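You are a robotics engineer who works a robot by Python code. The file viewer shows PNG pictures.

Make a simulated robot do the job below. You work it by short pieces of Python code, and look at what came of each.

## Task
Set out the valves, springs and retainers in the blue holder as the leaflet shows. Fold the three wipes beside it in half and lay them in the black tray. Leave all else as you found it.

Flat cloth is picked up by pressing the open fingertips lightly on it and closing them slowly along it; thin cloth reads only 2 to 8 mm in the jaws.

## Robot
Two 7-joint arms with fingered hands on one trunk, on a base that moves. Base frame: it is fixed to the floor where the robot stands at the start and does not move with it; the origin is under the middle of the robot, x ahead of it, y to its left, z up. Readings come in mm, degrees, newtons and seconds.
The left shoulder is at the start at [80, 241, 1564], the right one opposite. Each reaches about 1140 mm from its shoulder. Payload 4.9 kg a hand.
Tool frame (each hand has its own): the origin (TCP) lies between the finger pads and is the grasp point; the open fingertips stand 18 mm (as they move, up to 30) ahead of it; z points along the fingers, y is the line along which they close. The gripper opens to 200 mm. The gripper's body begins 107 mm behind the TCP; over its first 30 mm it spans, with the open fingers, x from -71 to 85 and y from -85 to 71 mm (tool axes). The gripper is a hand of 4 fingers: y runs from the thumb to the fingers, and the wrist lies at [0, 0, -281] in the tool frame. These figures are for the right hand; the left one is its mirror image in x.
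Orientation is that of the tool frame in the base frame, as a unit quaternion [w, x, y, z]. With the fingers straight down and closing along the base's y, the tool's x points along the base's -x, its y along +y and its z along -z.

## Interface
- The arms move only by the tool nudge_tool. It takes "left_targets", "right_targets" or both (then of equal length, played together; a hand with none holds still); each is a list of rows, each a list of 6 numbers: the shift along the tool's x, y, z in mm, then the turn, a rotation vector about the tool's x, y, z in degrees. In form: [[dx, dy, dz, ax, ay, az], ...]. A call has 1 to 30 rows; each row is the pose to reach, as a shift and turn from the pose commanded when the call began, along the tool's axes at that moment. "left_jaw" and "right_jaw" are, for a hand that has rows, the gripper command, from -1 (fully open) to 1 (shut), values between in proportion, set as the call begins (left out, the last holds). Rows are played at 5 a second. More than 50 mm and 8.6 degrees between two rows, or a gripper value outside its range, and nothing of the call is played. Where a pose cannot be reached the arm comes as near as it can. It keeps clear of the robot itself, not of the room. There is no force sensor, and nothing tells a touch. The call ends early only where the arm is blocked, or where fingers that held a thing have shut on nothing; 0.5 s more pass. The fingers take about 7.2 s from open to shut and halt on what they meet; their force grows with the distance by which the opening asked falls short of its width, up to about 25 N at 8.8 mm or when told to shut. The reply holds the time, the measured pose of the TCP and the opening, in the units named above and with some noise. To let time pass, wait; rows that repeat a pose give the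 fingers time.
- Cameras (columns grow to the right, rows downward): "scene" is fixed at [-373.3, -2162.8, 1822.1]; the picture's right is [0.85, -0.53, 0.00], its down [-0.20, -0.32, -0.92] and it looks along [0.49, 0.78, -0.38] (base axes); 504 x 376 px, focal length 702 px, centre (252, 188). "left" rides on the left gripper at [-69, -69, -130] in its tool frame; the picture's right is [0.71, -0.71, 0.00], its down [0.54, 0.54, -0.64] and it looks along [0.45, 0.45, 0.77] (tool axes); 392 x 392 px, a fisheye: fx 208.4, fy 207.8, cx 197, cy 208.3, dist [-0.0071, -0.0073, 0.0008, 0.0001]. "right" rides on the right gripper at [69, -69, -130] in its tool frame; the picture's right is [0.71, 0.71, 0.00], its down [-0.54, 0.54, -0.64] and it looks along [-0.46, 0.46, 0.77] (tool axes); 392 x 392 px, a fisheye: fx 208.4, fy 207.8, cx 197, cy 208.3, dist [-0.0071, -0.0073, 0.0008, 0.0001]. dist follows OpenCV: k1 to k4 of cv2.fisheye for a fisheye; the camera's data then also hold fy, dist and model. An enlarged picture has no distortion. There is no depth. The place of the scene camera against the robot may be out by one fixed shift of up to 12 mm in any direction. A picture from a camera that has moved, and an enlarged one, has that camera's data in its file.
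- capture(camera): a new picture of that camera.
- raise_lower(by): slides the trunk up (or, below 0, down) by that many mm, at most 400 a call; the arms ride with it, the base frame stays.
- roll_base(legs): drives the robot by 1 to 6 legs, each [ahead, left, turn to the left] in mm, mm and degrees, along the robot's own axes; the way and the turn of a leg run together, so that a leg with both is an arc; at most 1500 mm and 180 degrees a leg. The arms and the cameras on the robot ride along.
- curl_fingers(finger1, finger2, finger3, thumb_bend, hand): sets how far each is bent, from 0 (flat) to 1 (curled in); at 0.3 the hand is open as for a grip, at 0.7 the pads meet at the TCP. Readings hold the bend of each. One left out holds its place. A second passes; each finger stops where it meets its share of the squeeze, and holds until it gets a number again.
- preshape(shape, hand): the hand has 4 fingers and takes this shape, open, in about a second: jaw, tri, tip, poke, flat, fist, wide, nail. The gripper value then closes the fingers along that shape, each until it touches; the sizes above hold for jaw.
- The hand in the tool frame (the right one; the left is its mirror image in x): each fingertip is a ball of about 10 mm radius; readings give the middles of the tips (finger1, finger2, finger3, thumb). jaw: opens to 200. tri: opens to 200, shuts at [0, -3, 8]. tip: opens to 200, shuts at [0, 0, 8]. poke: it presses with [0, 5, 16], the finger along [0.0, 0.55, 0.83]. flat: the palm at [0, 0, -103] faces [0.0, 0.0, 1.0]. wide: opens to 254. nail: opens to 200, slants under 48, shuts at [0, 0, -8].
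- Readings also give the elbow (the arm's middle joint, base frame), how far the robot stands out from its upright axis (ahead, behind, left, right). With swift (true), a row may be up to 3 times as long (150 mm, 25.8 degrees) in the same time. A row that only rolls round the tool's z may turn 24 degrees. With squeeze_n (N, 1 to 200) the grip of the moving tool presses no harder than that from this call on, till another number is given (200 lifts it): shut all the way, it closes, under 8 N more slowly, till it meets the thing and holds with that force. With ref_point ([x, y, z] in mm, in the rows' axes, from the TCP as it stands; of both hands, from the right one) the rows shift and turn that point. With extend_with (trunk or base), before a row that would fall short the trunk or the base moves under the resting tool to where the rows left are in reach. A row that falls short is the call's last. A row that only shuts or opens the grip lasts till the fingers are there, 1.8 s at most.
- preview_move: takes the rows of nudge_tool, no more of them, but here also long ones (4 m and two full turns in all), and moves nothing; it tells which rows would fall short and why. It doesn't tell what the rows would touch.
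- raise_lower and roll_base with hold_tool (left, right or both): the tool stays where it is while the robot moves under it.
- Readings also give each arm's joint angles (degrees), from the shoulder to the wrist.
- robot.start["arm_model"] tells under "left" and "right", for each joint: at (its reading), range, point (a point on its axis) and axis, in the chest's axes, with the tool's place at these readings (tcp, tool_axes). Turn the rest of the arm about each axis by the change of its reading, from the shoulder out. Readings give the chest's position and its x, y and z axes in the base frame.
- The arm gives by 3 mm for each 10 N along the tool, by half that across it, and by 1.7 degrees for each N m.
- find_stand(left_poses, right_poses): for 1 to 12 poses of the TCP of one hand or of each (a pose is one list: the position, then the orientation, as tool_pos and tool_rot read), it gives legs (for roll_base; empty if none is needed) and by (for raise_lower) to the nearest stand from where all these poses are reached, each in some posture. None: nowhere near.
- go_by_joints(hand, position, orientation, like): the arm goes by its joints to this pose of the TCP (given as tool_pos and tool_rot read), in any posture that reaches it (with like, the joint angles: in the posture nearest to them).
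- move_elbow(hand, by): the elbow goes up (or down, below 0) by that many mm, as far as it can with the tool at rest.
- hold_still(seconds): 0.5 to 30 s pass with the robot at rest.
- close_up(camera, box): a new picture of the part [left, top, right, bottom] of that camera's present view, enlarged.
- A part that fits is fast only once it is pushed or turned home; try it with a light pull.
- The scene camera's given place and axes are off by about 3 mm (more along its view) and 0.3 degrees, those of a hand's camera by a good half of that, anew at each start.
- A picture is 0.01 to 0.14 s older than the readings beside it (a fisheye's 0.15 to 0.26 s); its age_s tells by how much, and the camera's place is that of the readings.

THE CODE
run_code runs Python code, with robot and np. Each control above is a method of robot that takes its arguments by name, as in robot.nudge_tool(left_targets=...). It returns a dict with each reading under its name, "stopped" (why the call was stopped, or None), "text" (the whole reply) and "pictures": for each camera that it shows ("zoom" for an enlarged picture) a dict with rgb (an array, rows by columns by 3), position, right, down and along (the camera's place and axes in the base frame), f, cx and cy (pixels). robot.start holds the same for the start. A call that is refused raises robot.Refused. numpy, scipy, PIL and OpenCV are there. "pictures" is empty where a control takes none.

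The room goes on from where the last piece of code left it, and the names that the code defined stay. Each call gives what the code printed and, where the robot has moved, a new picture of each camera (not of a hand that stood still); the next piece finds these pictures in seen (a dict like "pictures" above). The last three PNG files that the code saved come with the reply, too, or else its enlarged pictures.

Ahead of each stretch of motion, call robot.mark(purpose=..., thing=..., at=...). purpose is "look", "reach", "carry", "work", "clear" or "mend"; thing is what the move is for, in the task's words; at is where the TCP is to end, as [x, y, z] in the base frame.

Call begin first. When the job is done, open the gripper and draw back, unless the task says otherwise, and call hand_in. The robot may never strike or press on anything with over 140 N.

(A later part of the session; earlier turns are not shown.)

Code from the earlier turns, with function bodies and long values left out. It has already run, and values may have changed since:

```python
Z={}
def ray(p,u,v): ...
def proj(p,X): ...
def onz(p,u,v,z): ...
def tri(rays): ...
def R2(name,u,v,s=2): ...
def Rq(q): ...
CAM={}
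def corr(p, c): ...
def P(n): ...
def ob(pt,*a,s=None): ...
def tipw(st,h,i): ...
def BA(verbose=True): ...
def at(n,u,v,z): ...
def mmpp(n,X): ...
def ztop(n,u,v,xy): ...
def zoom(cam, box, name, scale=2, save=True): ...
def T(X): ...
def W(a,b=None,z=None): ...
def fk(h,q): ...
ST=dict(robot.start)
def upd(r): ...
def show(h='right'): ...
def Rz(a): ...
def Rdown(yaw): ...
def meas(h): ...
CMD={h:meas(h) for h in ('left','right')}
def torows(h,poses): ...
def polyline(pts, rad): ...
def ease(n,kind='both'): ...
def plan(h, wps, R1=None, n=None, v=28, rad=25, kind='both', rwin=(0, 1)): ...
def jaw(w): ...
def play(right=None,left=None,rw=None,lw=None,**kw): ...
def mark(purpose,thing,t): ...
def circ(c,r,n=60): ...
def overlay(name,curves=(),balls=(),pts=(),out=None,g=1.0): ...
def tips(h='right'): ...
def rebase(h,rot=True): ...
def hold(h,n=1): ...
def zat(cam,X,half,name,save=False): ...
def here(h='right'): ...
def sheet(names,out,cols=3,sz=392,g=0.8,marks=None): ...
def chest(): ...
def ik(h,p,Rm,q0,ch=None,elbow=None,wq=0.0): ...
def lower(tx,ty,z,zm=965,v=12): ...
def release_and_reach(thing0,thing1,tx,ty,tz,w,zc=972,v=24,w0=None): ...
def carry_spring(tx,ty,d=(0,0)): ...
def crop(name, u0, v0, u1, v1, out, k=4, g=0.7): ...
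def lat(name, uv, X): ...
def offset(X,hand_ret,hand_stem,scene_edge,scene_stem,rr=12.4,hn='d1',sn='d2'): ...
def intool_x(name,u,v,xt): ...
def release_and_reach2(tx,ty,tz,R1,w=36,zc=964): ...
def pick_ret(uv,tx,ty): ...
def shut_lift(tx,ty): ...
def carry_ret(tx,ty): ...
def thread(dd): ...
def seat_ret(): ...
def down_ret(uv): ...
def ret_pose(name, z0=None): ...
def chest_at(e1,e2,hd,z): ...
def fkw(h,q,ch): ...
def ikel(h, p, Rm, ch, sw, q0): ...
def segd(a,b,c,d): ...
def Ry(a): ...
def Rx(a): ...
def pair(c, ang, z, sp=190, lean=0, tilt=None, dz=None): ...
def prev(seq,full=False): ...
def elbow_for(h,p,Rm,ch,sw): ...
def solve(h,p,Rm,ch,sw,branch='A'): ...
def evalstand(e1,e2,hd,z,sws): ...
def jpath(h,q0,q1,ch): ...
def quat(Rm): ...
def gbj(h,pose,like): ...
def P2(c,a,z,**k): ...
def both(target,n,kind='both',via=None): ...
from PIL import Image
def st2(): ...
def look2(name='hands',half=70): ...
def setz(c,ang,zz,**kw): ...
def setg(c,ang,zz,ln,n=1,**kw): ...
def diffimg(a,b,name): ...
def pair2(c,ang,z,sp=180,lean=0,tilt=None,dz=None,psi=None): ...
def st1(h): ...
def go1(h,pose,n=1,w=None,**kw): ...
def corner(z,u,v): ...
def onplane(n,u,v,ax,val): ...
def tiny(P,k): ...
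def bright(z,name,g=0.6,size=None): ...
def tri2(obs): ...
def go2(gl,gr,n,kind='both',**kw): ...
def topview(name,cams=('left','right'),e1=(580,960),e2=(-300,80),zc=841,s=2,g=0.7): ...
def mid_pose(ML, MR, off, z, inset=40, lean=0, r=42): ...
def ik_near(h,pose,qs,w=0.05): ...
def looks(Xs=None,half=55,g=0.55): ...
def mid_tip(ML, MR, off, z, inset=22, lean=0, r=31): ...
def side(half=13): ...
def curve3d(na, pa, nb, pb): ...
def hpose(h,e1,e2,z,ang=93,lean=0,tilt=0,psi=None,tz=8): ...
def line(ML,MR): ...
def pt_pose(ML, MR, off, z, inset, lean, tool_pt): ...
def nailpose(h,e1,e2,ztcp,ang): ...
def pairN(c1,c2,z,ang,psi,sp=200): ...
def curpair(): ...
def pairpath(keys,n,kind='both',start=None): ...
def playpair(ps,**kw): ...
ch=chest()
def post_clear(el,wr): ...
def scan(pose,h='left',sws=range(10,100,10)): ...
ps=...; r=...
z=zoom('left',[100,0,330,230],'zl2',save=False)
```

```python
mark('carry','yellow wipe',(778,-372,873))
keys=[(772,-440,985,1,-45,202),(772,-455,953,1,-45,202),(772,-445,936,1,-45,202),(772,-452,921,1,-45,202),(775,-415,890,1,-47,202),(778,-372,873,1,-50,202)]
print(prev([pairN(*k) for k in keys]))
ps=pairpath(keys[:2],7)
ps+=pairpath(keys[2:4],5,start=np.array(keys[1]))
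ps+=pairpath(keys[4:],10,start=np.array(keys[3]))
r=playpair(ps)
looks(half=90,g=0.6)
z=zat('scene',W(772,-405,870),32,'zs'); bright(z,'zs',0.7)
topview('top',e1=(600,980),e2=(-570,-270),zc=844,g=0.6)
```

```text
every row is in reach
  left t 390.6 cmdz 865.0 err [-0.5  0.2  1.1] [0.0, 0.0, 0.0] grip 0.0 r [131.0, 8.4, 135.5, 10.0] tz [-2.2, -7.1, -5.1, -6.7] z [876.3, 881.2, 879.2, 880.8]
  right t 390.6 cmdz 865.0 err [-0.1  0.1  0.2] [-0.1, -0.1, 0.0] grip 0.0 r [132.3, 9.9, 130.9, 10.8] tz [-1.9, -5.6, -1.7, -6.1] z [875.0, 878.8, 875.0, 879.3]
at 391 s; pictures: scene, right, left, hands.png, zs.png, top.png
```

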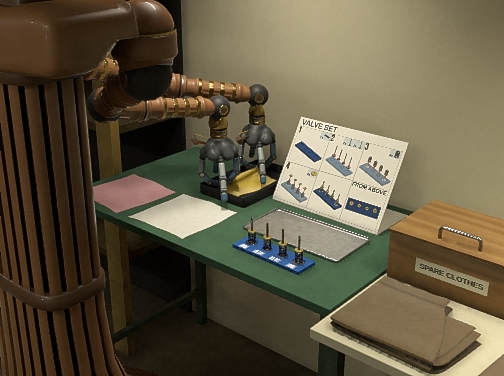

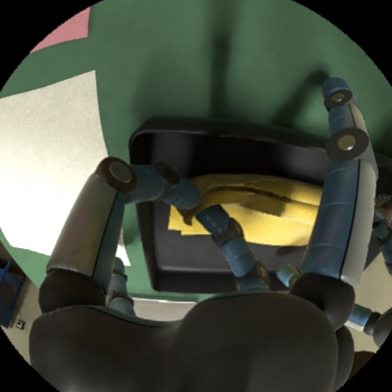

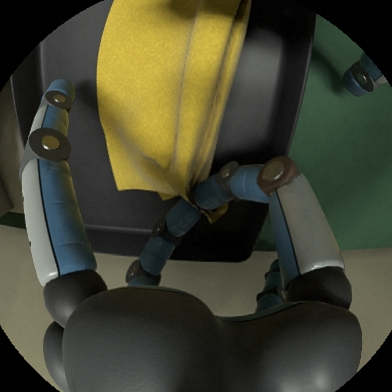

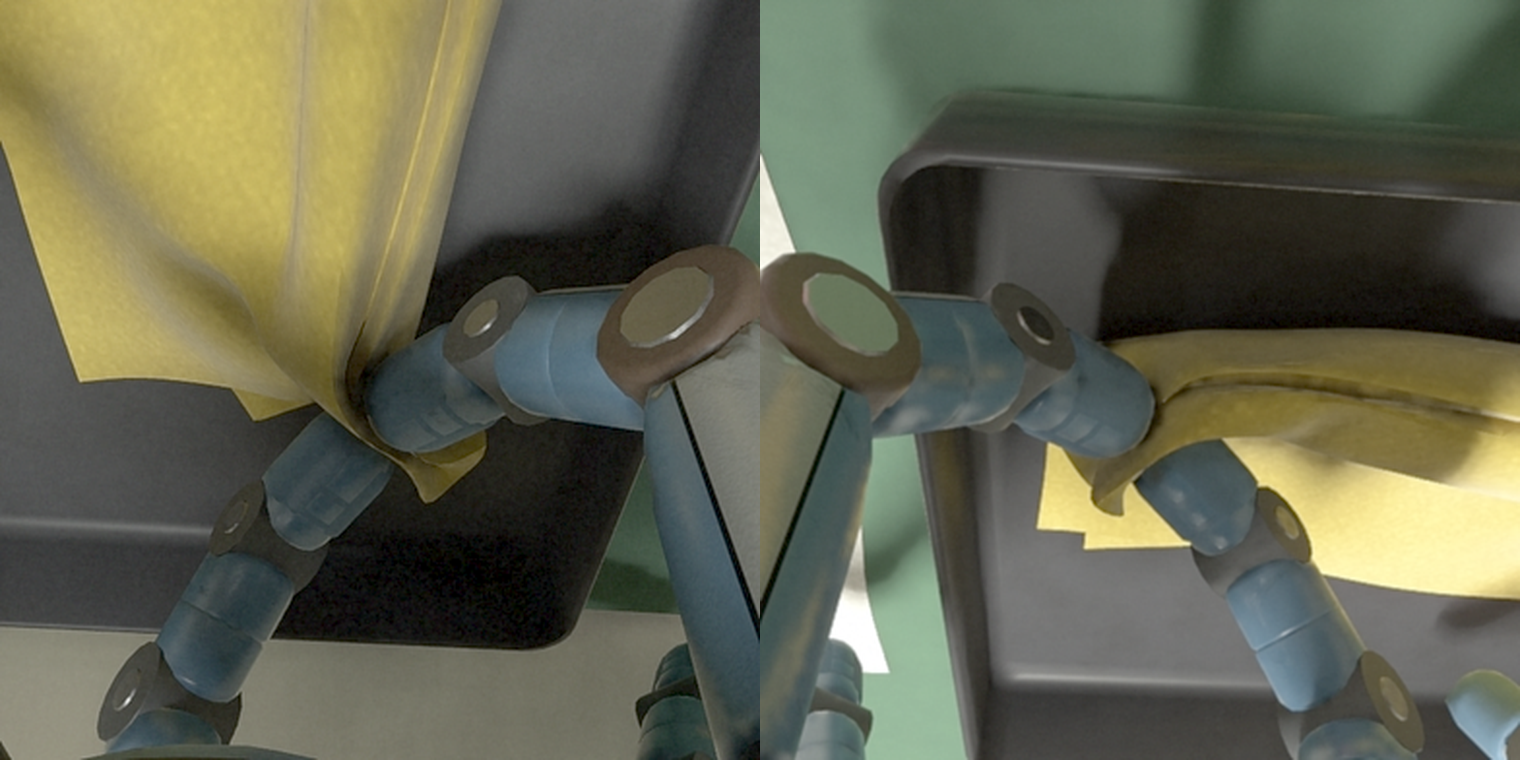

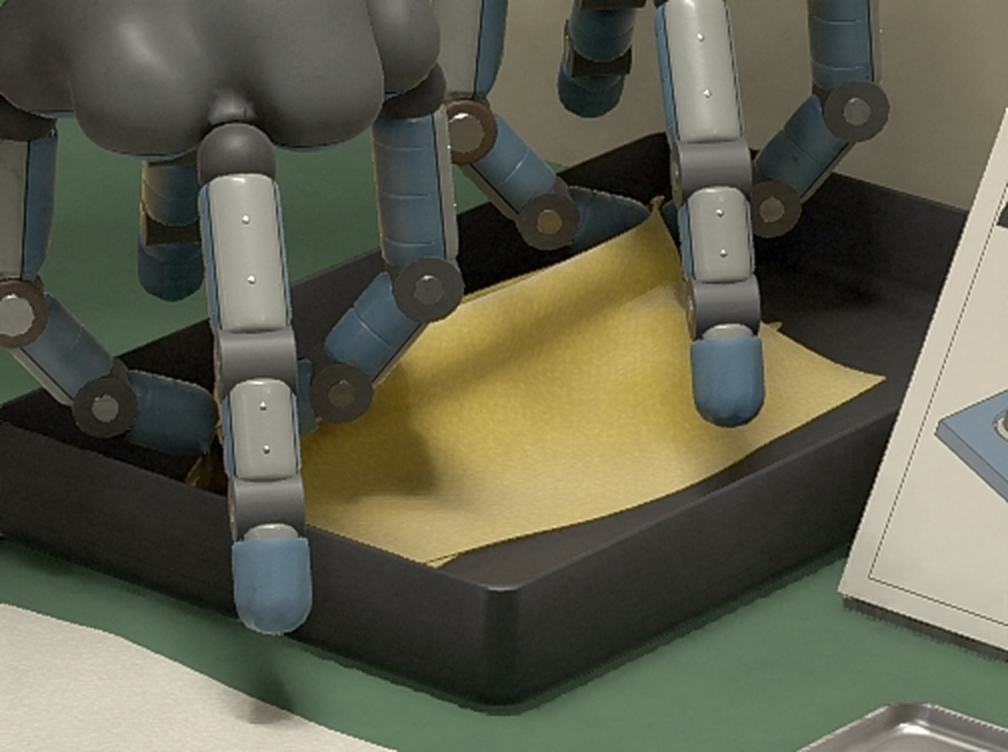

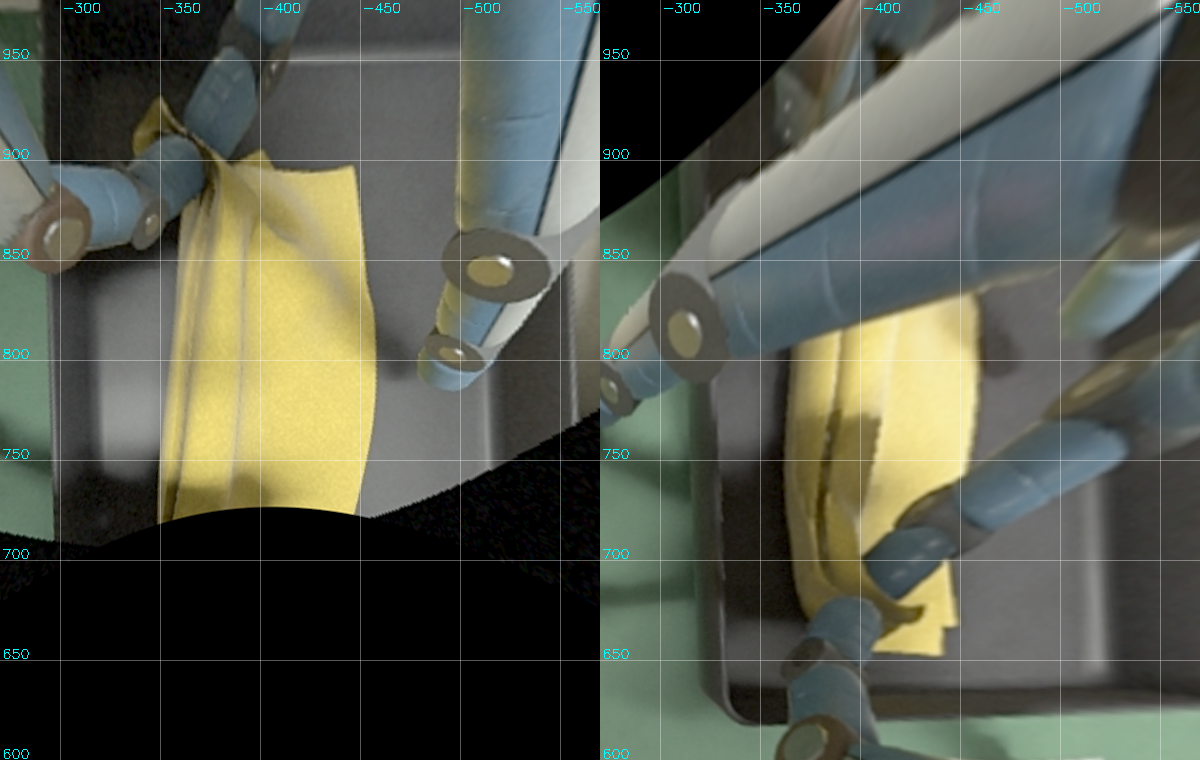

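```python
mark('mend','yellow wipe',T(CMD['left'][0]))
r=upd(robot.curl_fingers(hand='left',finger1=0.22,finger3=0.2)); st1('left'); print(ST['left_fingertips'],ST['left_bend'],ST['left_shape'])
looks(half=50,g=0.6)
```

```text
left t 391.5 cmdz 865.0 err [-0.7  0.1  1.1] [0.0, 0.0, 0.2] grip 112.9 r [127.0, 8.4, 137.0, 10.0] tz [-0.2, -7.1, -4.4, -6.7] z [874.3, 881.2, 878.5, 880.8]
[[-127.0, -0.2, -0.2], [0.2, 8.4, -7.1], [137.0, 0.4, -4.4], [-0.6, -10.0, -6.7]] [0.18, 0.74, 0.1, 0.65] fingers
at 392 s; pictures: scene, left, hands.png
```

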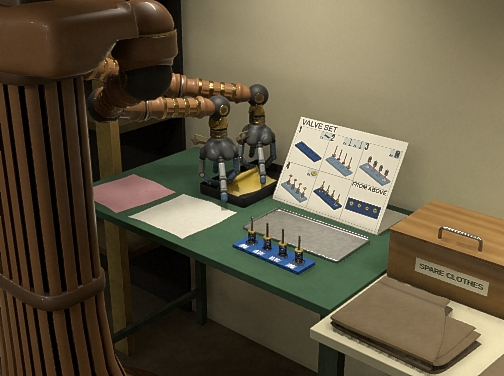

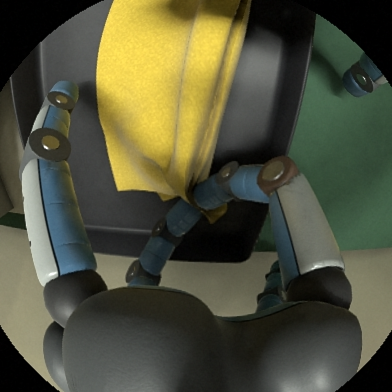

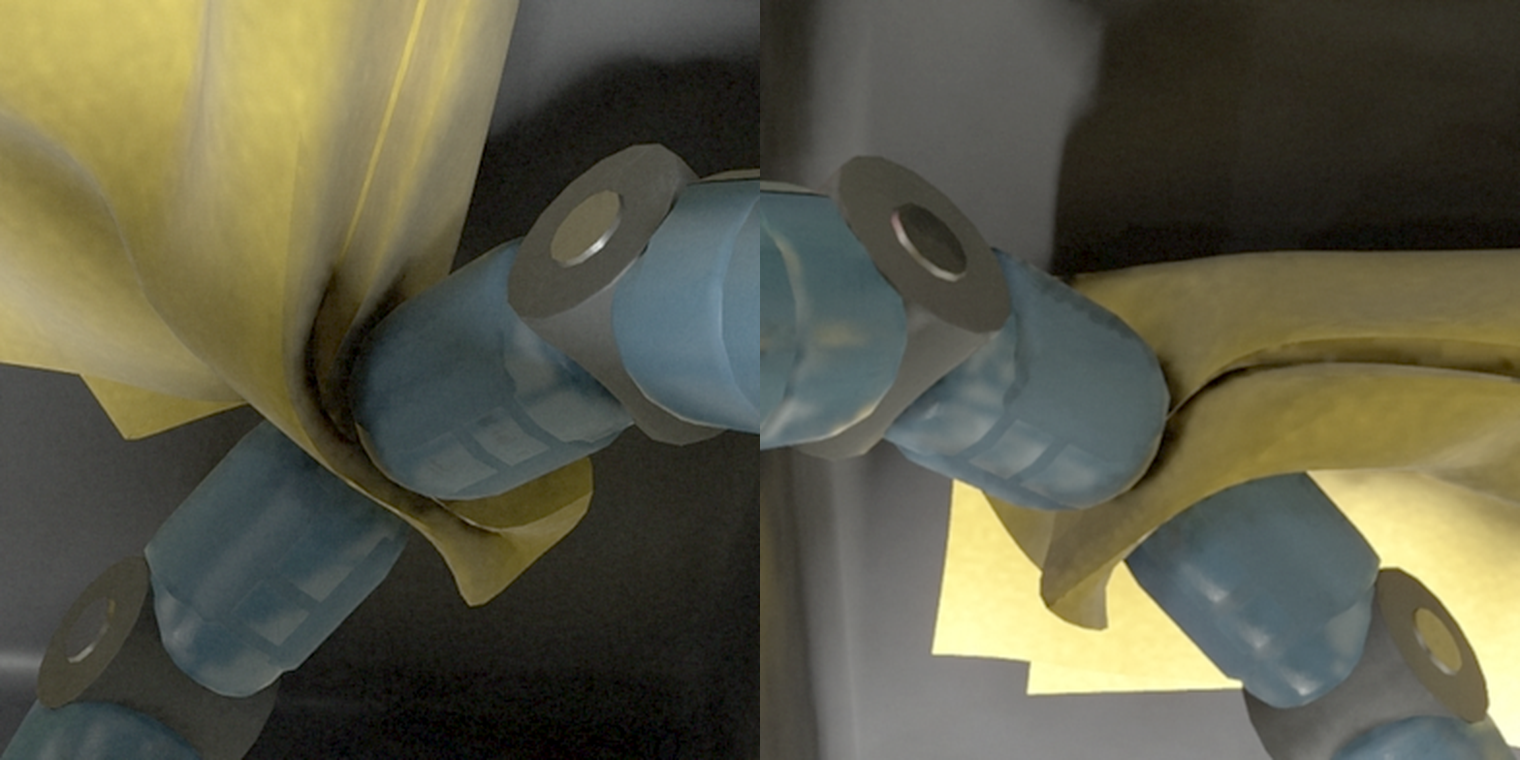

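```python
ps=pairpath([(775,-400,925,1,-48,202),(772,-425,975,1,-46,202)],8)
r=playpair(ps)
if not r['stopped']:
    r=upd(robot.curl_fingers(hand='left',finger1=0.42,finger3=0.44)); st1('left')
    r=upd(robot.hold_still(seconds=0.5)); st1('left')
z=zat('scene',W(772,-425,925),36,'zs'); bright(z,'zs',0.7)
```

```text
left t 393.6 cmdz 967.0 err [-1.1  0.4  0.5] [-0.4, -0.1, 0.1] grip 108.0 r [121.6, 8.4, 137.0, 10.0] tz [2.1, -7.1, -4.4, -6.7] z [973.6, 982.7, 979.7, 982.1]
  right t 393.6 cmdz 967.0 err [-0.1  0.3  0. ] [-0.4, -0.1, -0.3] grip 0.0 r [132.3, 9.9, 130.9, 10.8] tz [-1.9, -5.6, -1.7, -6.1] z [976.7, 980.7, 976.9, 981.0]
  left t 394.9 cmdz 967.0 err [-1.3 -0.1  0.6] [-0.4, -0.1, 0.1] grip 95.9 r [109.4, 8.4, 119.6, 10.0] tz [7.9, -7.1, 5.2, -6.7] z [967.9, 982.8, 970.2, 982.2]
  left t 395.4 cmdz 967.0 err [-1.4 -0.   0.7] [-0.4, -0.1, 0.1] grip 91.9 r [105.6, 8.4, 123.1, 10.0] tz [9.6, -7.1, 4.2, -6.7] z [966.2, 982.9, 971.3, 982.3]
at 395 s; pictures: scene, right, left, zs.png
```

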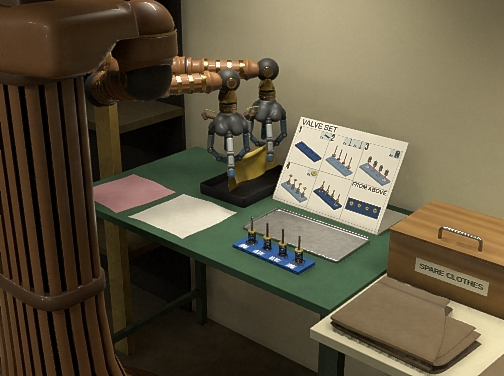

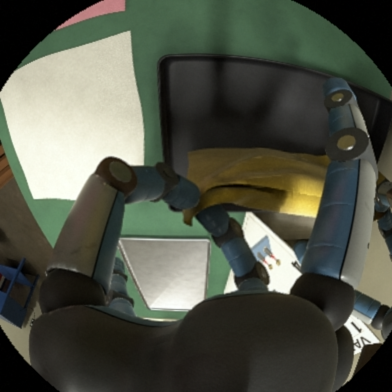

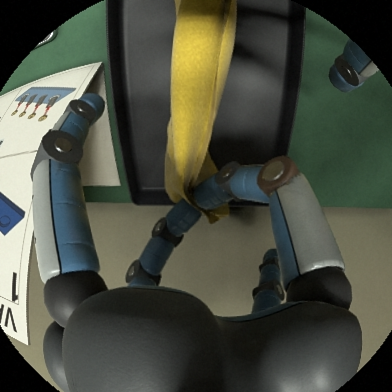

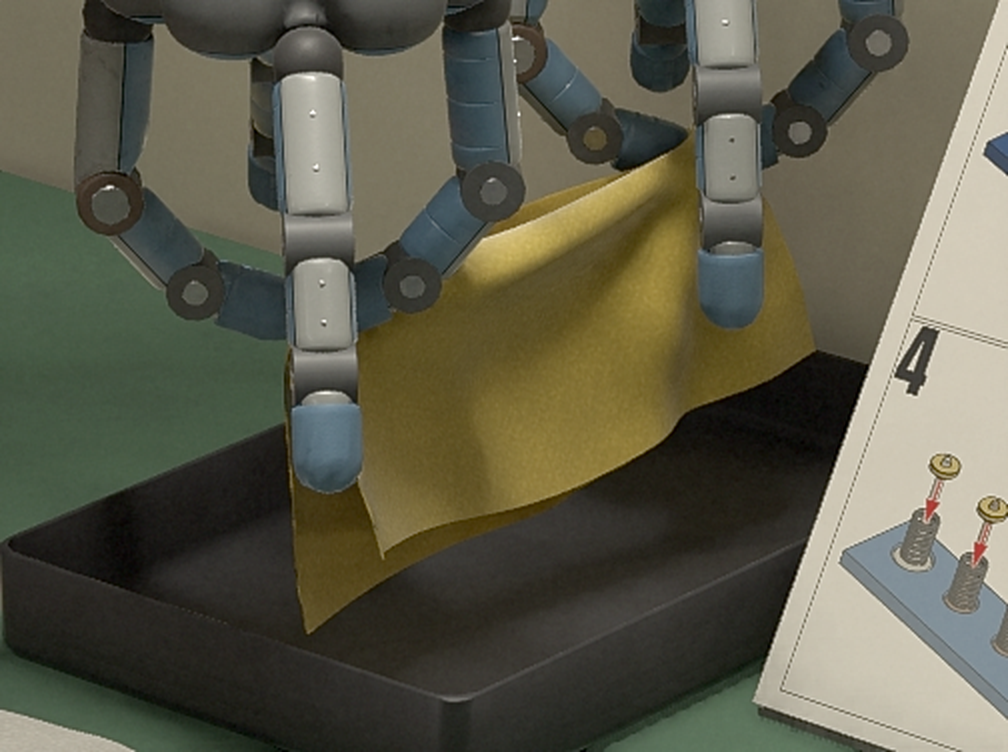

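```python
import inspect
st1('left'); st1('right'); print(curpair())
```

```text
  left t 395.4 cmdz 967.0 err [-1.4 -0.   0.7] [-0.4, -0.1, 0.1] grip 91.9 r [105.6, 8.4, 123.1, 10.0] tz [9.6, -7.1, 4.2, -6.7] z [966.2, 982.9, 971.3, 982.3]
  right t 395.4 cmdz 967.0 err [-0.2  0.4  0. ] [-0.3, -0.2, -0.3] grip 0.0 r [132.3, 9.9, 130.9, 10.8] tz [-1.9, -5.6, -1.7, -6.1] z [976.5, 980.6, 977.1, 981.0]
[ 772. -425.  975.    1.  -46.  202.]
at 395 s; pictures: none, as the robot has not moved
```

```python
print({k:v for k,v in ST.items() if 'left' in k})
z=zat('scene',W(780,-420,920),70,'a'); 
Image.fromarray(np.clip((z['rgb']/255.)**0.6*255,0,255).astype(np.uint8)).resize((1008,752),Image.LANCZOS).save('sc.png')
ims=[]
for h in ('left','right'):
    p=robot.capture(camera=h)['pictures'][h]
    ims.append(np.array(Image.fromarray(np.clip((p['rgb']/255.)**0.6*255,0,255).astype(np.uint8)).resize((784,784),Image.LANCZOS)))
Image.fromarray(np.hstack(ims)).save('hands.png')
```

```text
{'left_tool_pos': [953.8, -170.8, 975.7], 'left_tool_rot': [0.003, 0.854, 0.52, 0.001], 'left_grip_width': 91.9, 'left_shape': 'fingers', 'left_bend': [0.32, 0.74, 0.2, 0.65], 'left_fingertips': [[-105.6, 0.0, 9.6], [0.2, 8.4, -7.1], [123.1, -1.1, 4.2], [-0.6, -10.0, -6.7]], 'left_joint angles': [10.2, 72.3, -79.3, 56.5, 69.3, -88.4, 1.5], 'left_elbow': [567.0, -8.0, 1284.0], 'trunk travel left (down, up)': [-430.0, 410.0], "left joints allow a turn about the tool's z of": [170.0, -50.0], 'stopped in row 1 (left hand)': 'the arm was blocked; the commanded pose is now the measured one', 'stopped in row 6 (left hand)': 'the held thing left the tool; the commanded pose is now the measured one'}
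at 395 s; pictures: sc.png, hands.png
```

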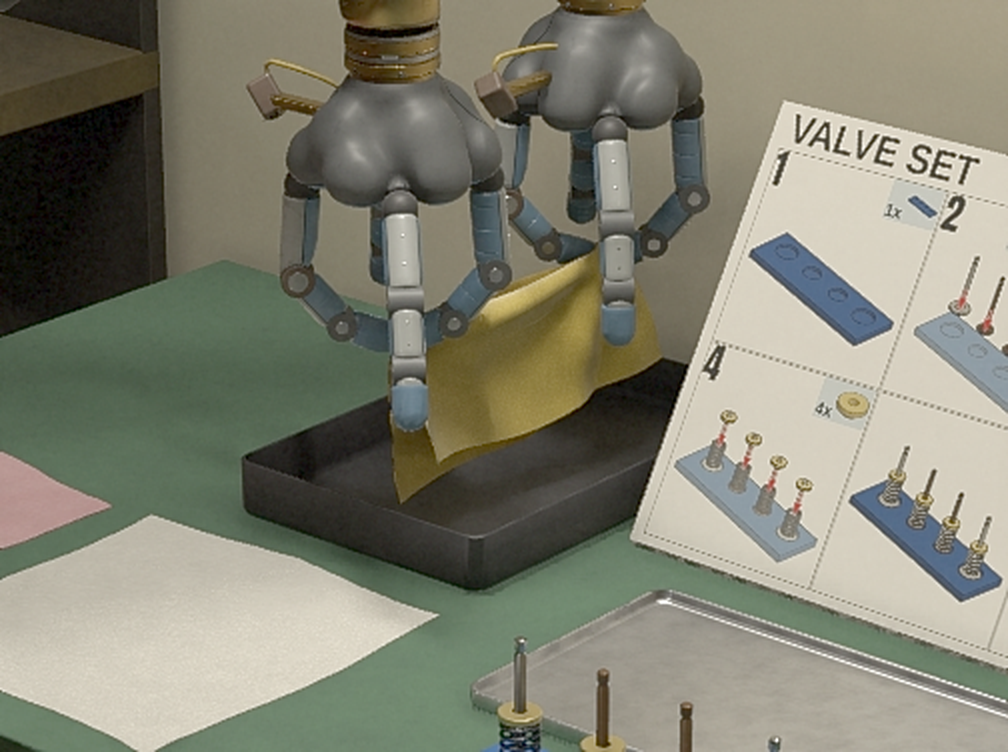

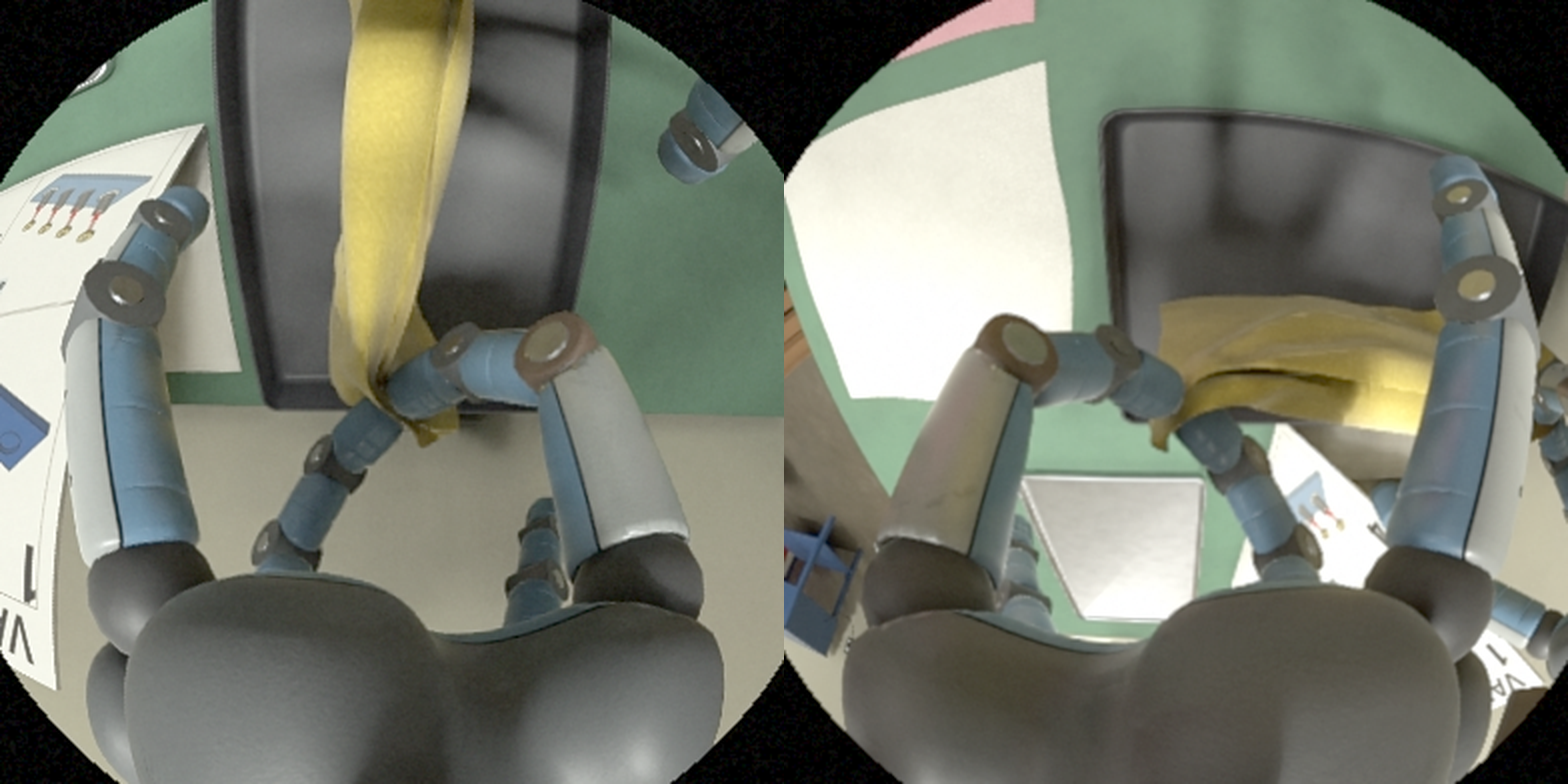

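```python
mark('carry','yellow wipe',(776,-378,875))
r=upd(robot.curl_fingers(finger1=0.42,finger3=0.46,hand='left')); print(r['text'][:700]); st1('left'); print(ST['left_bend'])
```

```text
time_s: 396.3
left_tool_pos: [953.8, -170.8, 975.7]
left_tool_rot: [0.003, 0.854, 0.52, 0.001]
left_grip_width: 88.3
left_shape: fingers
left_bend: [0.33, 0.74, 0.19, 0.65]
left_fingertips: [[-101.1, 0.3, 9.6], [0.2, 8.4, -7.1], [123.9, -0.4, 4.1], [-0.6, -10.0, -6.7]]
left_joint angles: [10.2, 72.3, -79.3, 56.5, 69.3, -88.4, 1.5]
left_elbow: [567.0, -8.0, 1284.0]
right_tool_pos: [761.4, -228.3, 975.0]
right_tool_rot: [0.003, 0.853, 0.523, 0.0]
right_grip_width: 0.0
right_shape: nail
right_bend: [0.15, 0.74, 0.15, 0.65]
right_fingertips: [[132.3, 0.1, -1.9], [0.9, 9.9, -5.6], [-130.9, -0.5, -1.7], [0.3, -10.8, -6.1]]
right_joint angles: [-73.6, 72.8, 93.7, 98.9, -72.5, -88.7, 17.0]
right_elb
  left t 396.3 cmdz 967.0 err [-1.4 -0.   0.7] [-0.4, -0.1, 0.1] grip 88.3 r [101.1, 8.4, 123.9, 10.0] tz [9.6, -7.1, 4.1, -6.7] z [966.2, 982.9, 971.4, 982.3]
[0.33, 0.74, 0.19, 0.65]
at 396 s; pictures: scene, left
```

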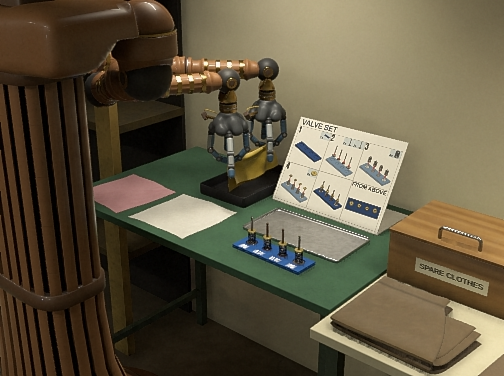

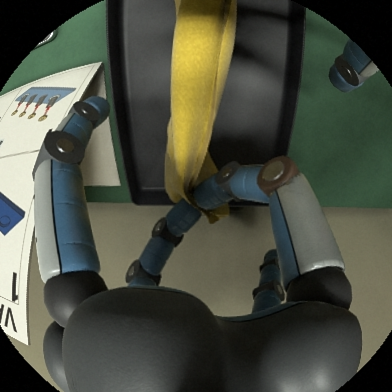

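```python
g=pairN(772,-425,975,1,-40,202)
r=go1('left',g['left'],n=1,squeeze_n=14); print(r['stopped']); st1('left'); print(ST['left_bend'])
r=upd(robot.curl_fingers(finger1=0.40,finger3=0.42,hand='left')); st1('left'); print(ST['left_bend'])
```

```text
None
  left t 397.0 cmdz 967.0 err [-1.2  0.3  0.5] [-0.3, -0.3, -0.1] grip 85.1 r [98.4, 8.4, 118.6, 10.0] tz [10.3, -7.1, 6.0, -6.7] z [965.7, 982.6, 968.8, 982.1]
[0.35, 0.74, 0.22, 0.65]
  left t 398.3 cmdz 967.0 err [-1.3  0.5  0.4] [-0.3, -0.3, -0.1] grip 77.9 r [91.4, 8.4, 123.7, 10.0] tz [9.2, -7.1, 3.0, -6.7] z [966.7, 982.5, 971.7, 982.0]
[0.37, 0.74, 0.2, 0.65]
at 398 s; pictures: scene, left
```

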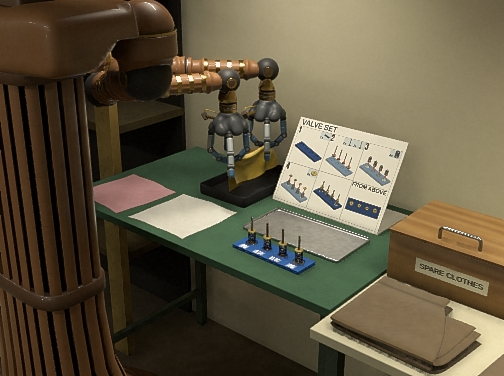

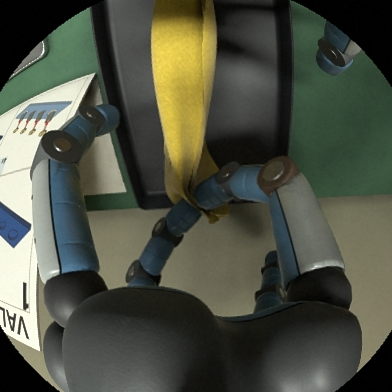

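```python
r=upd(robot.curl_fingers(finger3=0.42,hand='left')); st1('left'); print(ST['left_bend'])
```

```text
left t 399.6 cmdz 967.0 err [-1.3  0.5  0.4] [-0.3, -0.3, -0.1] grip 72.3 r [85.5, 8.4, 115.1, 10.0] tz [7.8, -7.1, 6.7, -6.7] z [968.1, 982.5, 968.1, 982.0]
[0.4, 0.74, 0.26, 0.65]
at 400 s; pictures: scene, left
```

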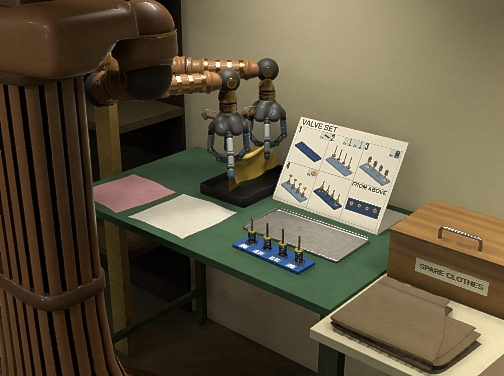

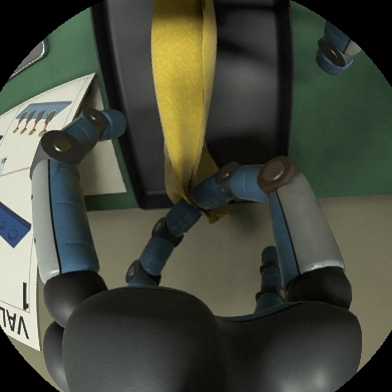

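```python
r=upd(robot.curl_fingers(finger3=0.48,hand='left')); st1('left'); print(ST['left_bend'])
g=pairN(770,-428,975,1,-28,202)
go2(g['left'],g['right'],8); print(ST['left_bend'])
```

```text
left t 400.9 cmdz 967.0 err [-1.3  0.5  0.4] [-0.3, -0.3, -0.1] grip 72.3 r [85.5, 10.5, 91.7, 10.1] tz [7.8, -5.2, 13.5, -7.8] z [968.1, 980.7, 961.4, 983.1]
[0.4, 0.74, 0.37, 0.63]
  left t 403.0 cmdz 967.0 err [-1.1 -0.2  0.8] [-0.2, -0.1, 0.2] grip 72.4 r [85.5, 10.5, 71.4, 10.1] tz [7.8, -5.2, 10.0, -7.8] z [968.1, 981.0, 965.7, 983.6]
  right t 403.0 cmdz 967.0 err [-0.5 -0.   0.1] [-0.2, 0.3, -0.0] grip 0.0 r [131.2, 9.9, 130.9, 10.8] tz [-1.9, -5.6, -1.7, -6.1] z [977.6, 980.7, 976.2, 981.2]
[0.4, 0.74, 0.45, 0.63]
at 403 s; pictures: scene, right, left
```

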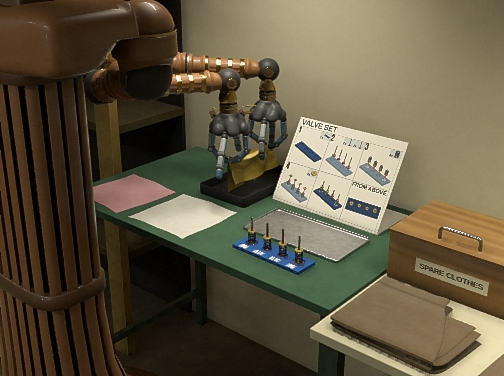

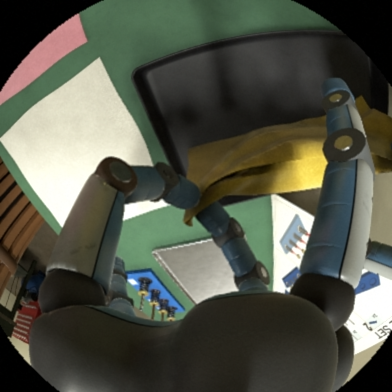

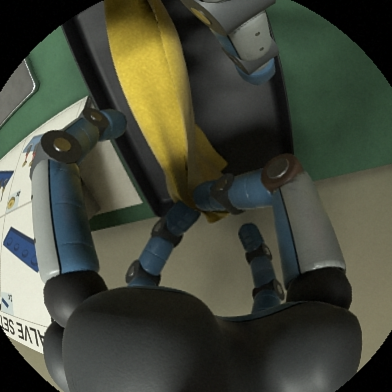

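```python
g=pairN(770,-440,975,1,-16,202)
print(prev([g]))
go2(g['left'],g['right'],6); print(ST['left_bend'])
def pics(c=(780,-420,920),half=70):
    z=zat('scene',W(*c),half,'a'); 
    Image.fromarray(np.clip((z['rgb']/255.)**0.6*255,0,255).astype(np.uint8)).resize((1008,752),Image.LANCZOS).save('sc.png')
    ims=[]
    for h in ('left','right'):
        p=robot.capture(camera=h)['pictures'][h]
        ims.append(np.array(Image.fromarray(np.clip((p['rgb']/255.)**0.6*255,0,255).astype(np.uint8)).resize((784,784),Image.LANCZOS)))
    Image.fromarray(np.hstack(ims)).save('hands.png')
pics(half=55)
```

```text
every row is in reach
  left t 404.8 cmdz 967.0 err [-1.1 -0.   1.3] [-0.0, -0.3, -0.1] grip 72.4 r [85.5, 10.5, 65.7, 10.1] tz [7.8, -5.2, 8.5, -7.8] z [968.9, 981.5, 967.5, 984.1]
  right t 404.8 cmdz 967.0 err [-0.5  0.7  0.4] [-0.1, 0.1, -0.0] grip 0.0 r [131.2, 9.9, 130.9, 10.8] tz [-1.9, -5.6, -1.7, -6.1] z [977.5, 981.0, 976.9, 981.5]
[0.4, 0.74, 0.48, 0.63]
at 405 s; pictures: scene, right, left, sc.png, hands.png
```

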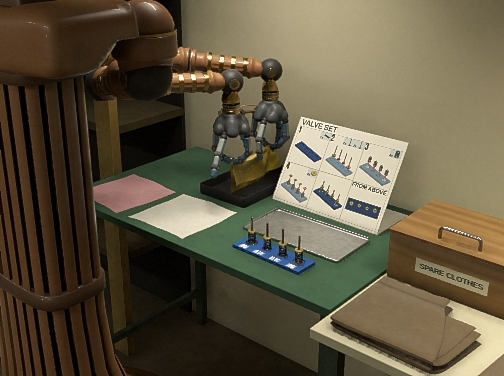

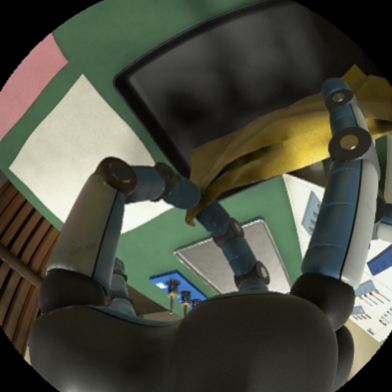

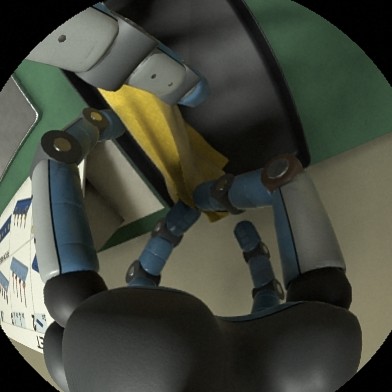

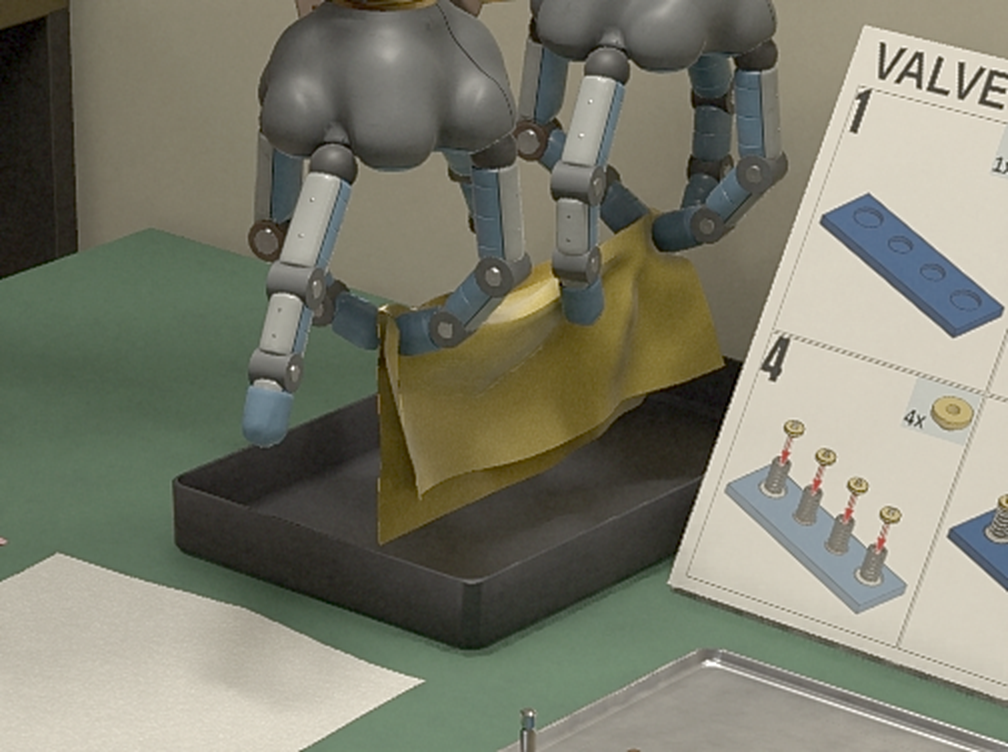

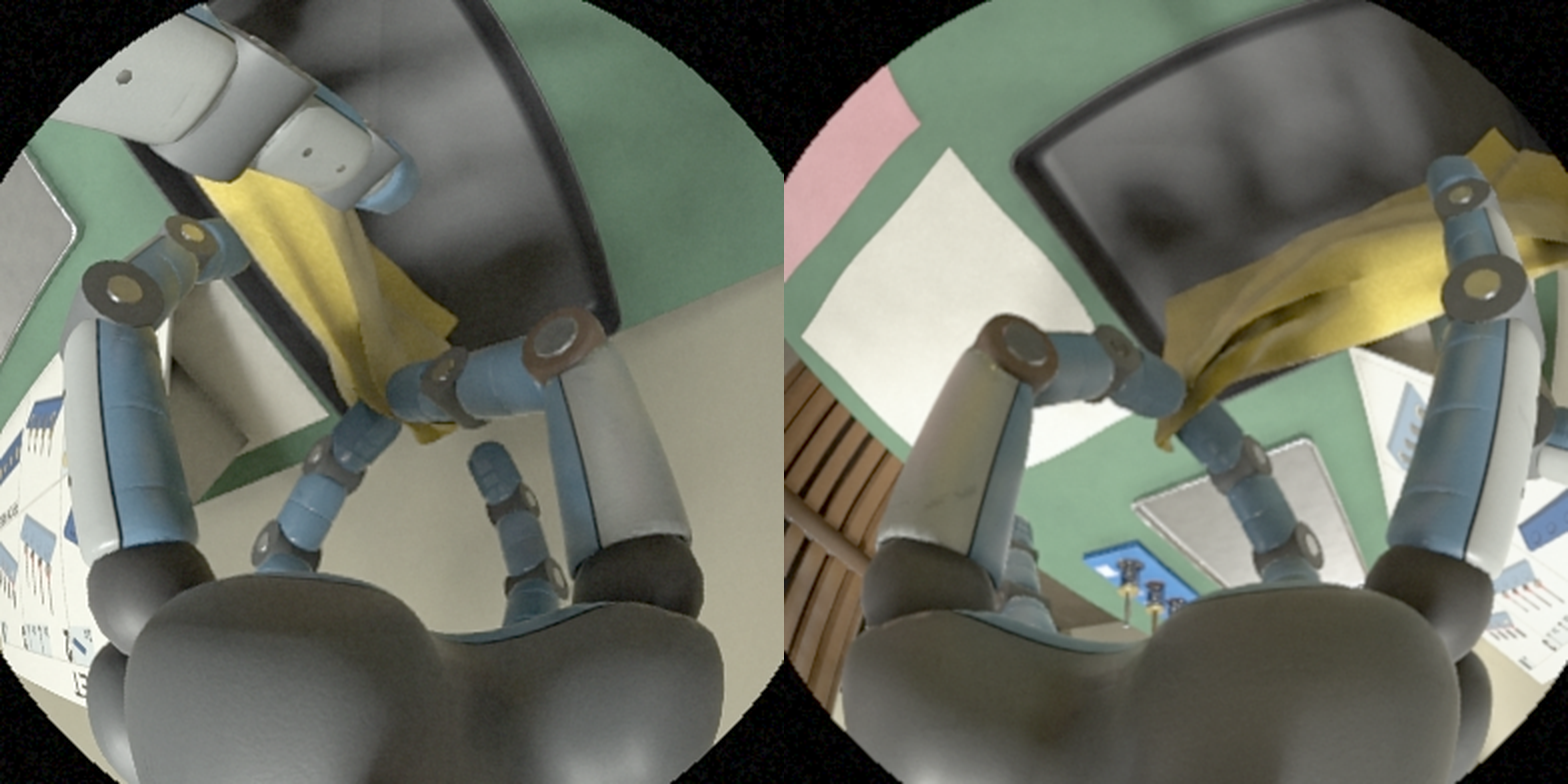

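```python
def grab():
    for h in ('left','right'):
        Z[h[0].upper()]=robot.capture(camera=h)['pictures'][h]; CAM[h[0].upper()]=h
grab()
print('near bottom',tri2([('a',380,545),('R',1167-784,299)]))
print('far bottom',tri2([('L',458,320),('R',1495-784,127)]))
for e in (640,650,660): print('near top',onplane('a',420,497,0,e))
for e in (-445,-455,-465,-475): print('far top',onplane('a',724,365,1,e))
print('pinch top near',tri2([('a',385,308),('R',1165-784,450)]),'far',tri2([('a',655,212),('L',428,443)]))
```

```text
near bottom (array([ 660. , -443.8,  868.7]), [0.4, 0.4])
far bottom (array([ 898.3, -410.4,  880.2]), [0.3, 0.3])
near top [ 640. -490.  914.]
near top [ 650. -481.  908.]
near top [ 660. -471.  902.]
far top [ 928. -445.  890.]
far top [ 915. -455.  896.]
far top [ 903. -465.  902.]
far top [ 891. -475.  908.]
pinch top near (array([ 660.7, -447.2,  995.9]), [0.6, 0.6]) far (array([ 886. , -432. ,  985.9]), [1.9, 1.9])
at 409 s; pictures: none, as the robot has not moved
```

```python
def hp(h,e1,e2,z,ang=1,psi=-16,lean=0): return hpose(h,e1,e2,z,ang,lean=lean,psi=psi,tz=0)
def rows2(KL,KR,**kw):
    return [{'left':hp('left',*a,**kw),'right':hp('right',*b,**kw)} for a,b in zip(KL,KR)]
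print(T(CMD['left'][0]),T(CMD['right'][0]))
KL=[(871,-442,972),(871,-449,963),(871,-455,952),(871,-458,943),(871,-458,938),(871,-456,936),(871,-432,935),(871,-400,930),(871,-380,921),(871,-377,919)]
KR=[(669,-441,973),(669,-440,966),(669,-438,958),(669,-437,951),(669,-436,947),(669,-435,945),(669,-416,941),(669,-393,931),(669,-379,921),(669,-377,919)]
ps=rows2(KL,KR); print(prev(ps))
playpair(ps); pics(c=(780,-410,890),half=45)
```

```text
[ 871.  -438.2  975. ] [ 669.  -441.8  975. ]
every row is in reach
  left t 415.3 cmdz 911.0 err [-1.3 -0.   0.4] [-0.1, -0.1, -0.1] grip 72.3 r [85.5, 10.5, 65.7, 10.1] tz [7.8, -5.2, 8.5, -7.8] z [911.8, 924.6, 910.7, 927.2]
  right t 415.3 cmdz 911.0 err [-0.6 -0.3  0.2] [-0.3, 0.0, -0.1] grip 0.0 r [131.2, 9.9, 130.9, 10.8] tz [-1.9, -5.6, -1.7, -6.1] z [921.2, 924.8, 920.8, 925.3]
at 416 s; pictures: scene, right, left, sc.png, hands.png
```

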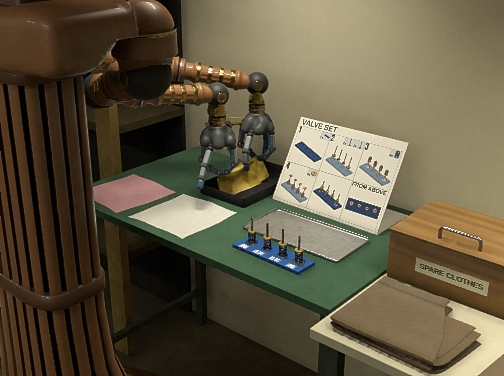

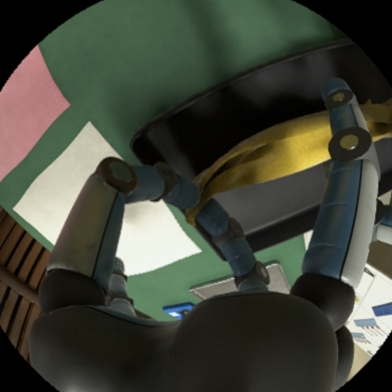

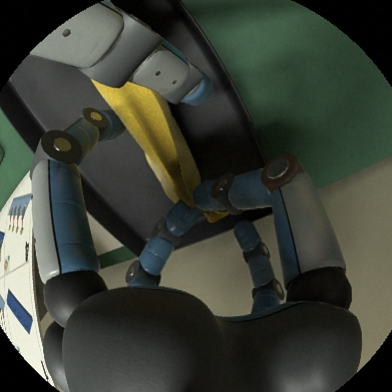

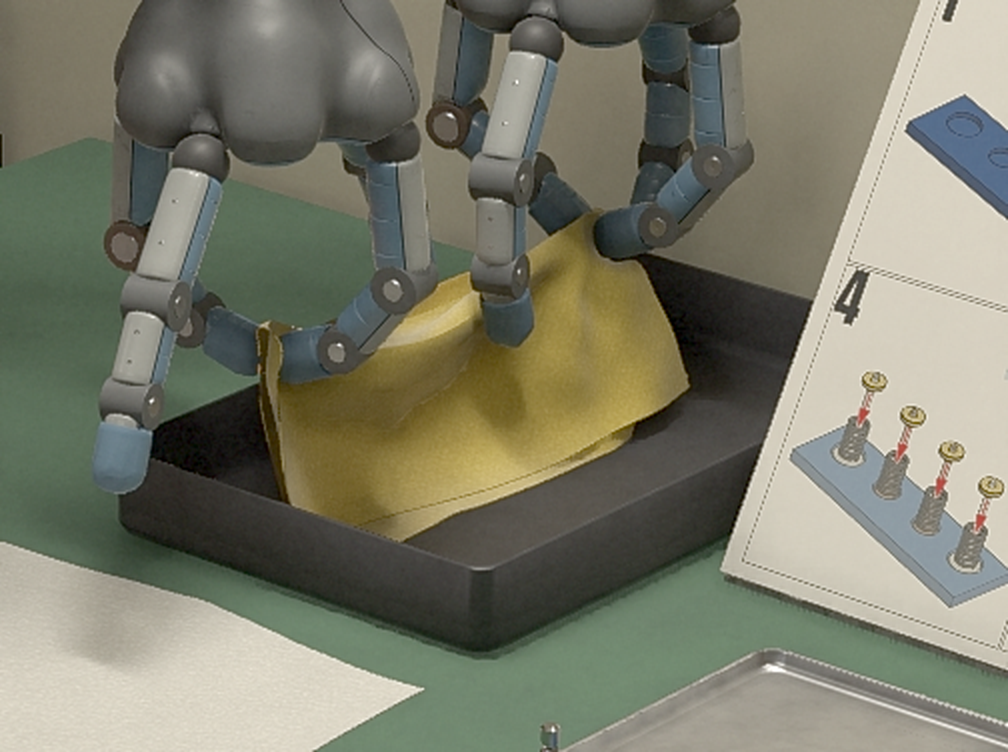

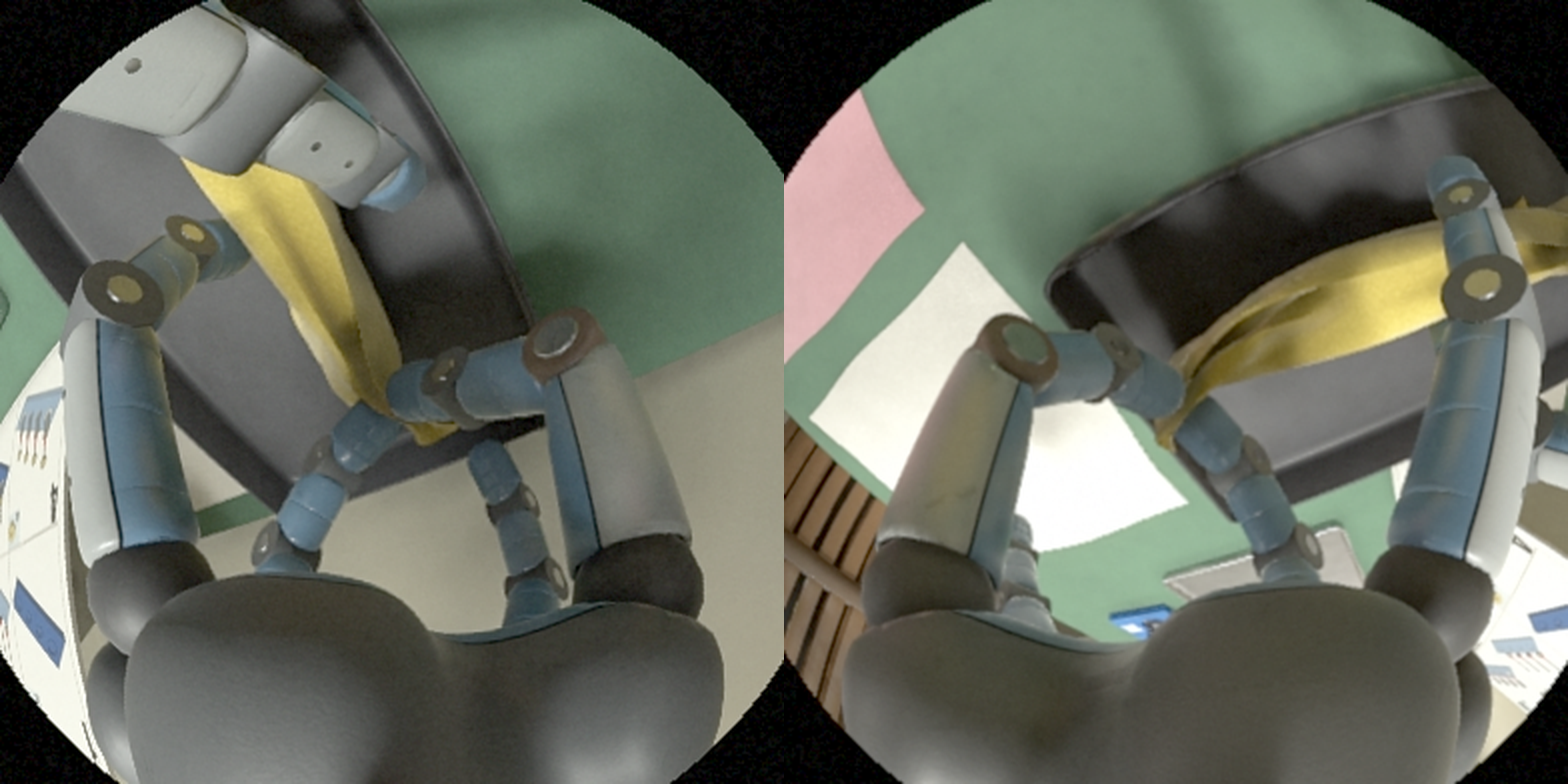

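```python
grab()
print('corner?',onplane('R',738,200,2,843))
for u,v in [(402,540),(450,515),(520,492),(580,468),(630,440),(636,424)]: print(onplane('a',u,v,2,843))
for u,v in [(360,524),(520,478),(630,424),(688,385)]: print('top',[onplane('a',u,v,2,z).tolist() for z in (845,852,860)])
z=zoom('right',[320,70,392,142],'r1',save=False); bright(z,'r1b',0.55)
z=zoom('left',[130,130,250,250],'l1',save=False); bright(z,'l1b',0.55)
```

```text
corner? [ 893. -390.  843.]
[ 700. -424.  843.]
[ 733. -421.  843.]
[ 771. -426.  843.]
[ 809. -427.  843.]
[ 847. -422.  843.]
[ 863. -412.  843.]
top [[697.0, -403.0, 845.0], [685.0, -414.0, 852.0], [671.0, -427.0, 860.0]]
top [[780.0, -419.0, 845.0], [767.0, -430.0, 852.0], [753.0, -443.0, 860.0]]
top [[858.0, -413.0, 845.0], [845.0, -425.0, 852.0], [830.0, -438.0, 860.0]]
top [[910.0, -402.0, 845.0], [897.0, -413.0, 852.0], [881.0, -426.0, 860.0]]
at 420 s; pictures: r1b.png, l1b.png
```

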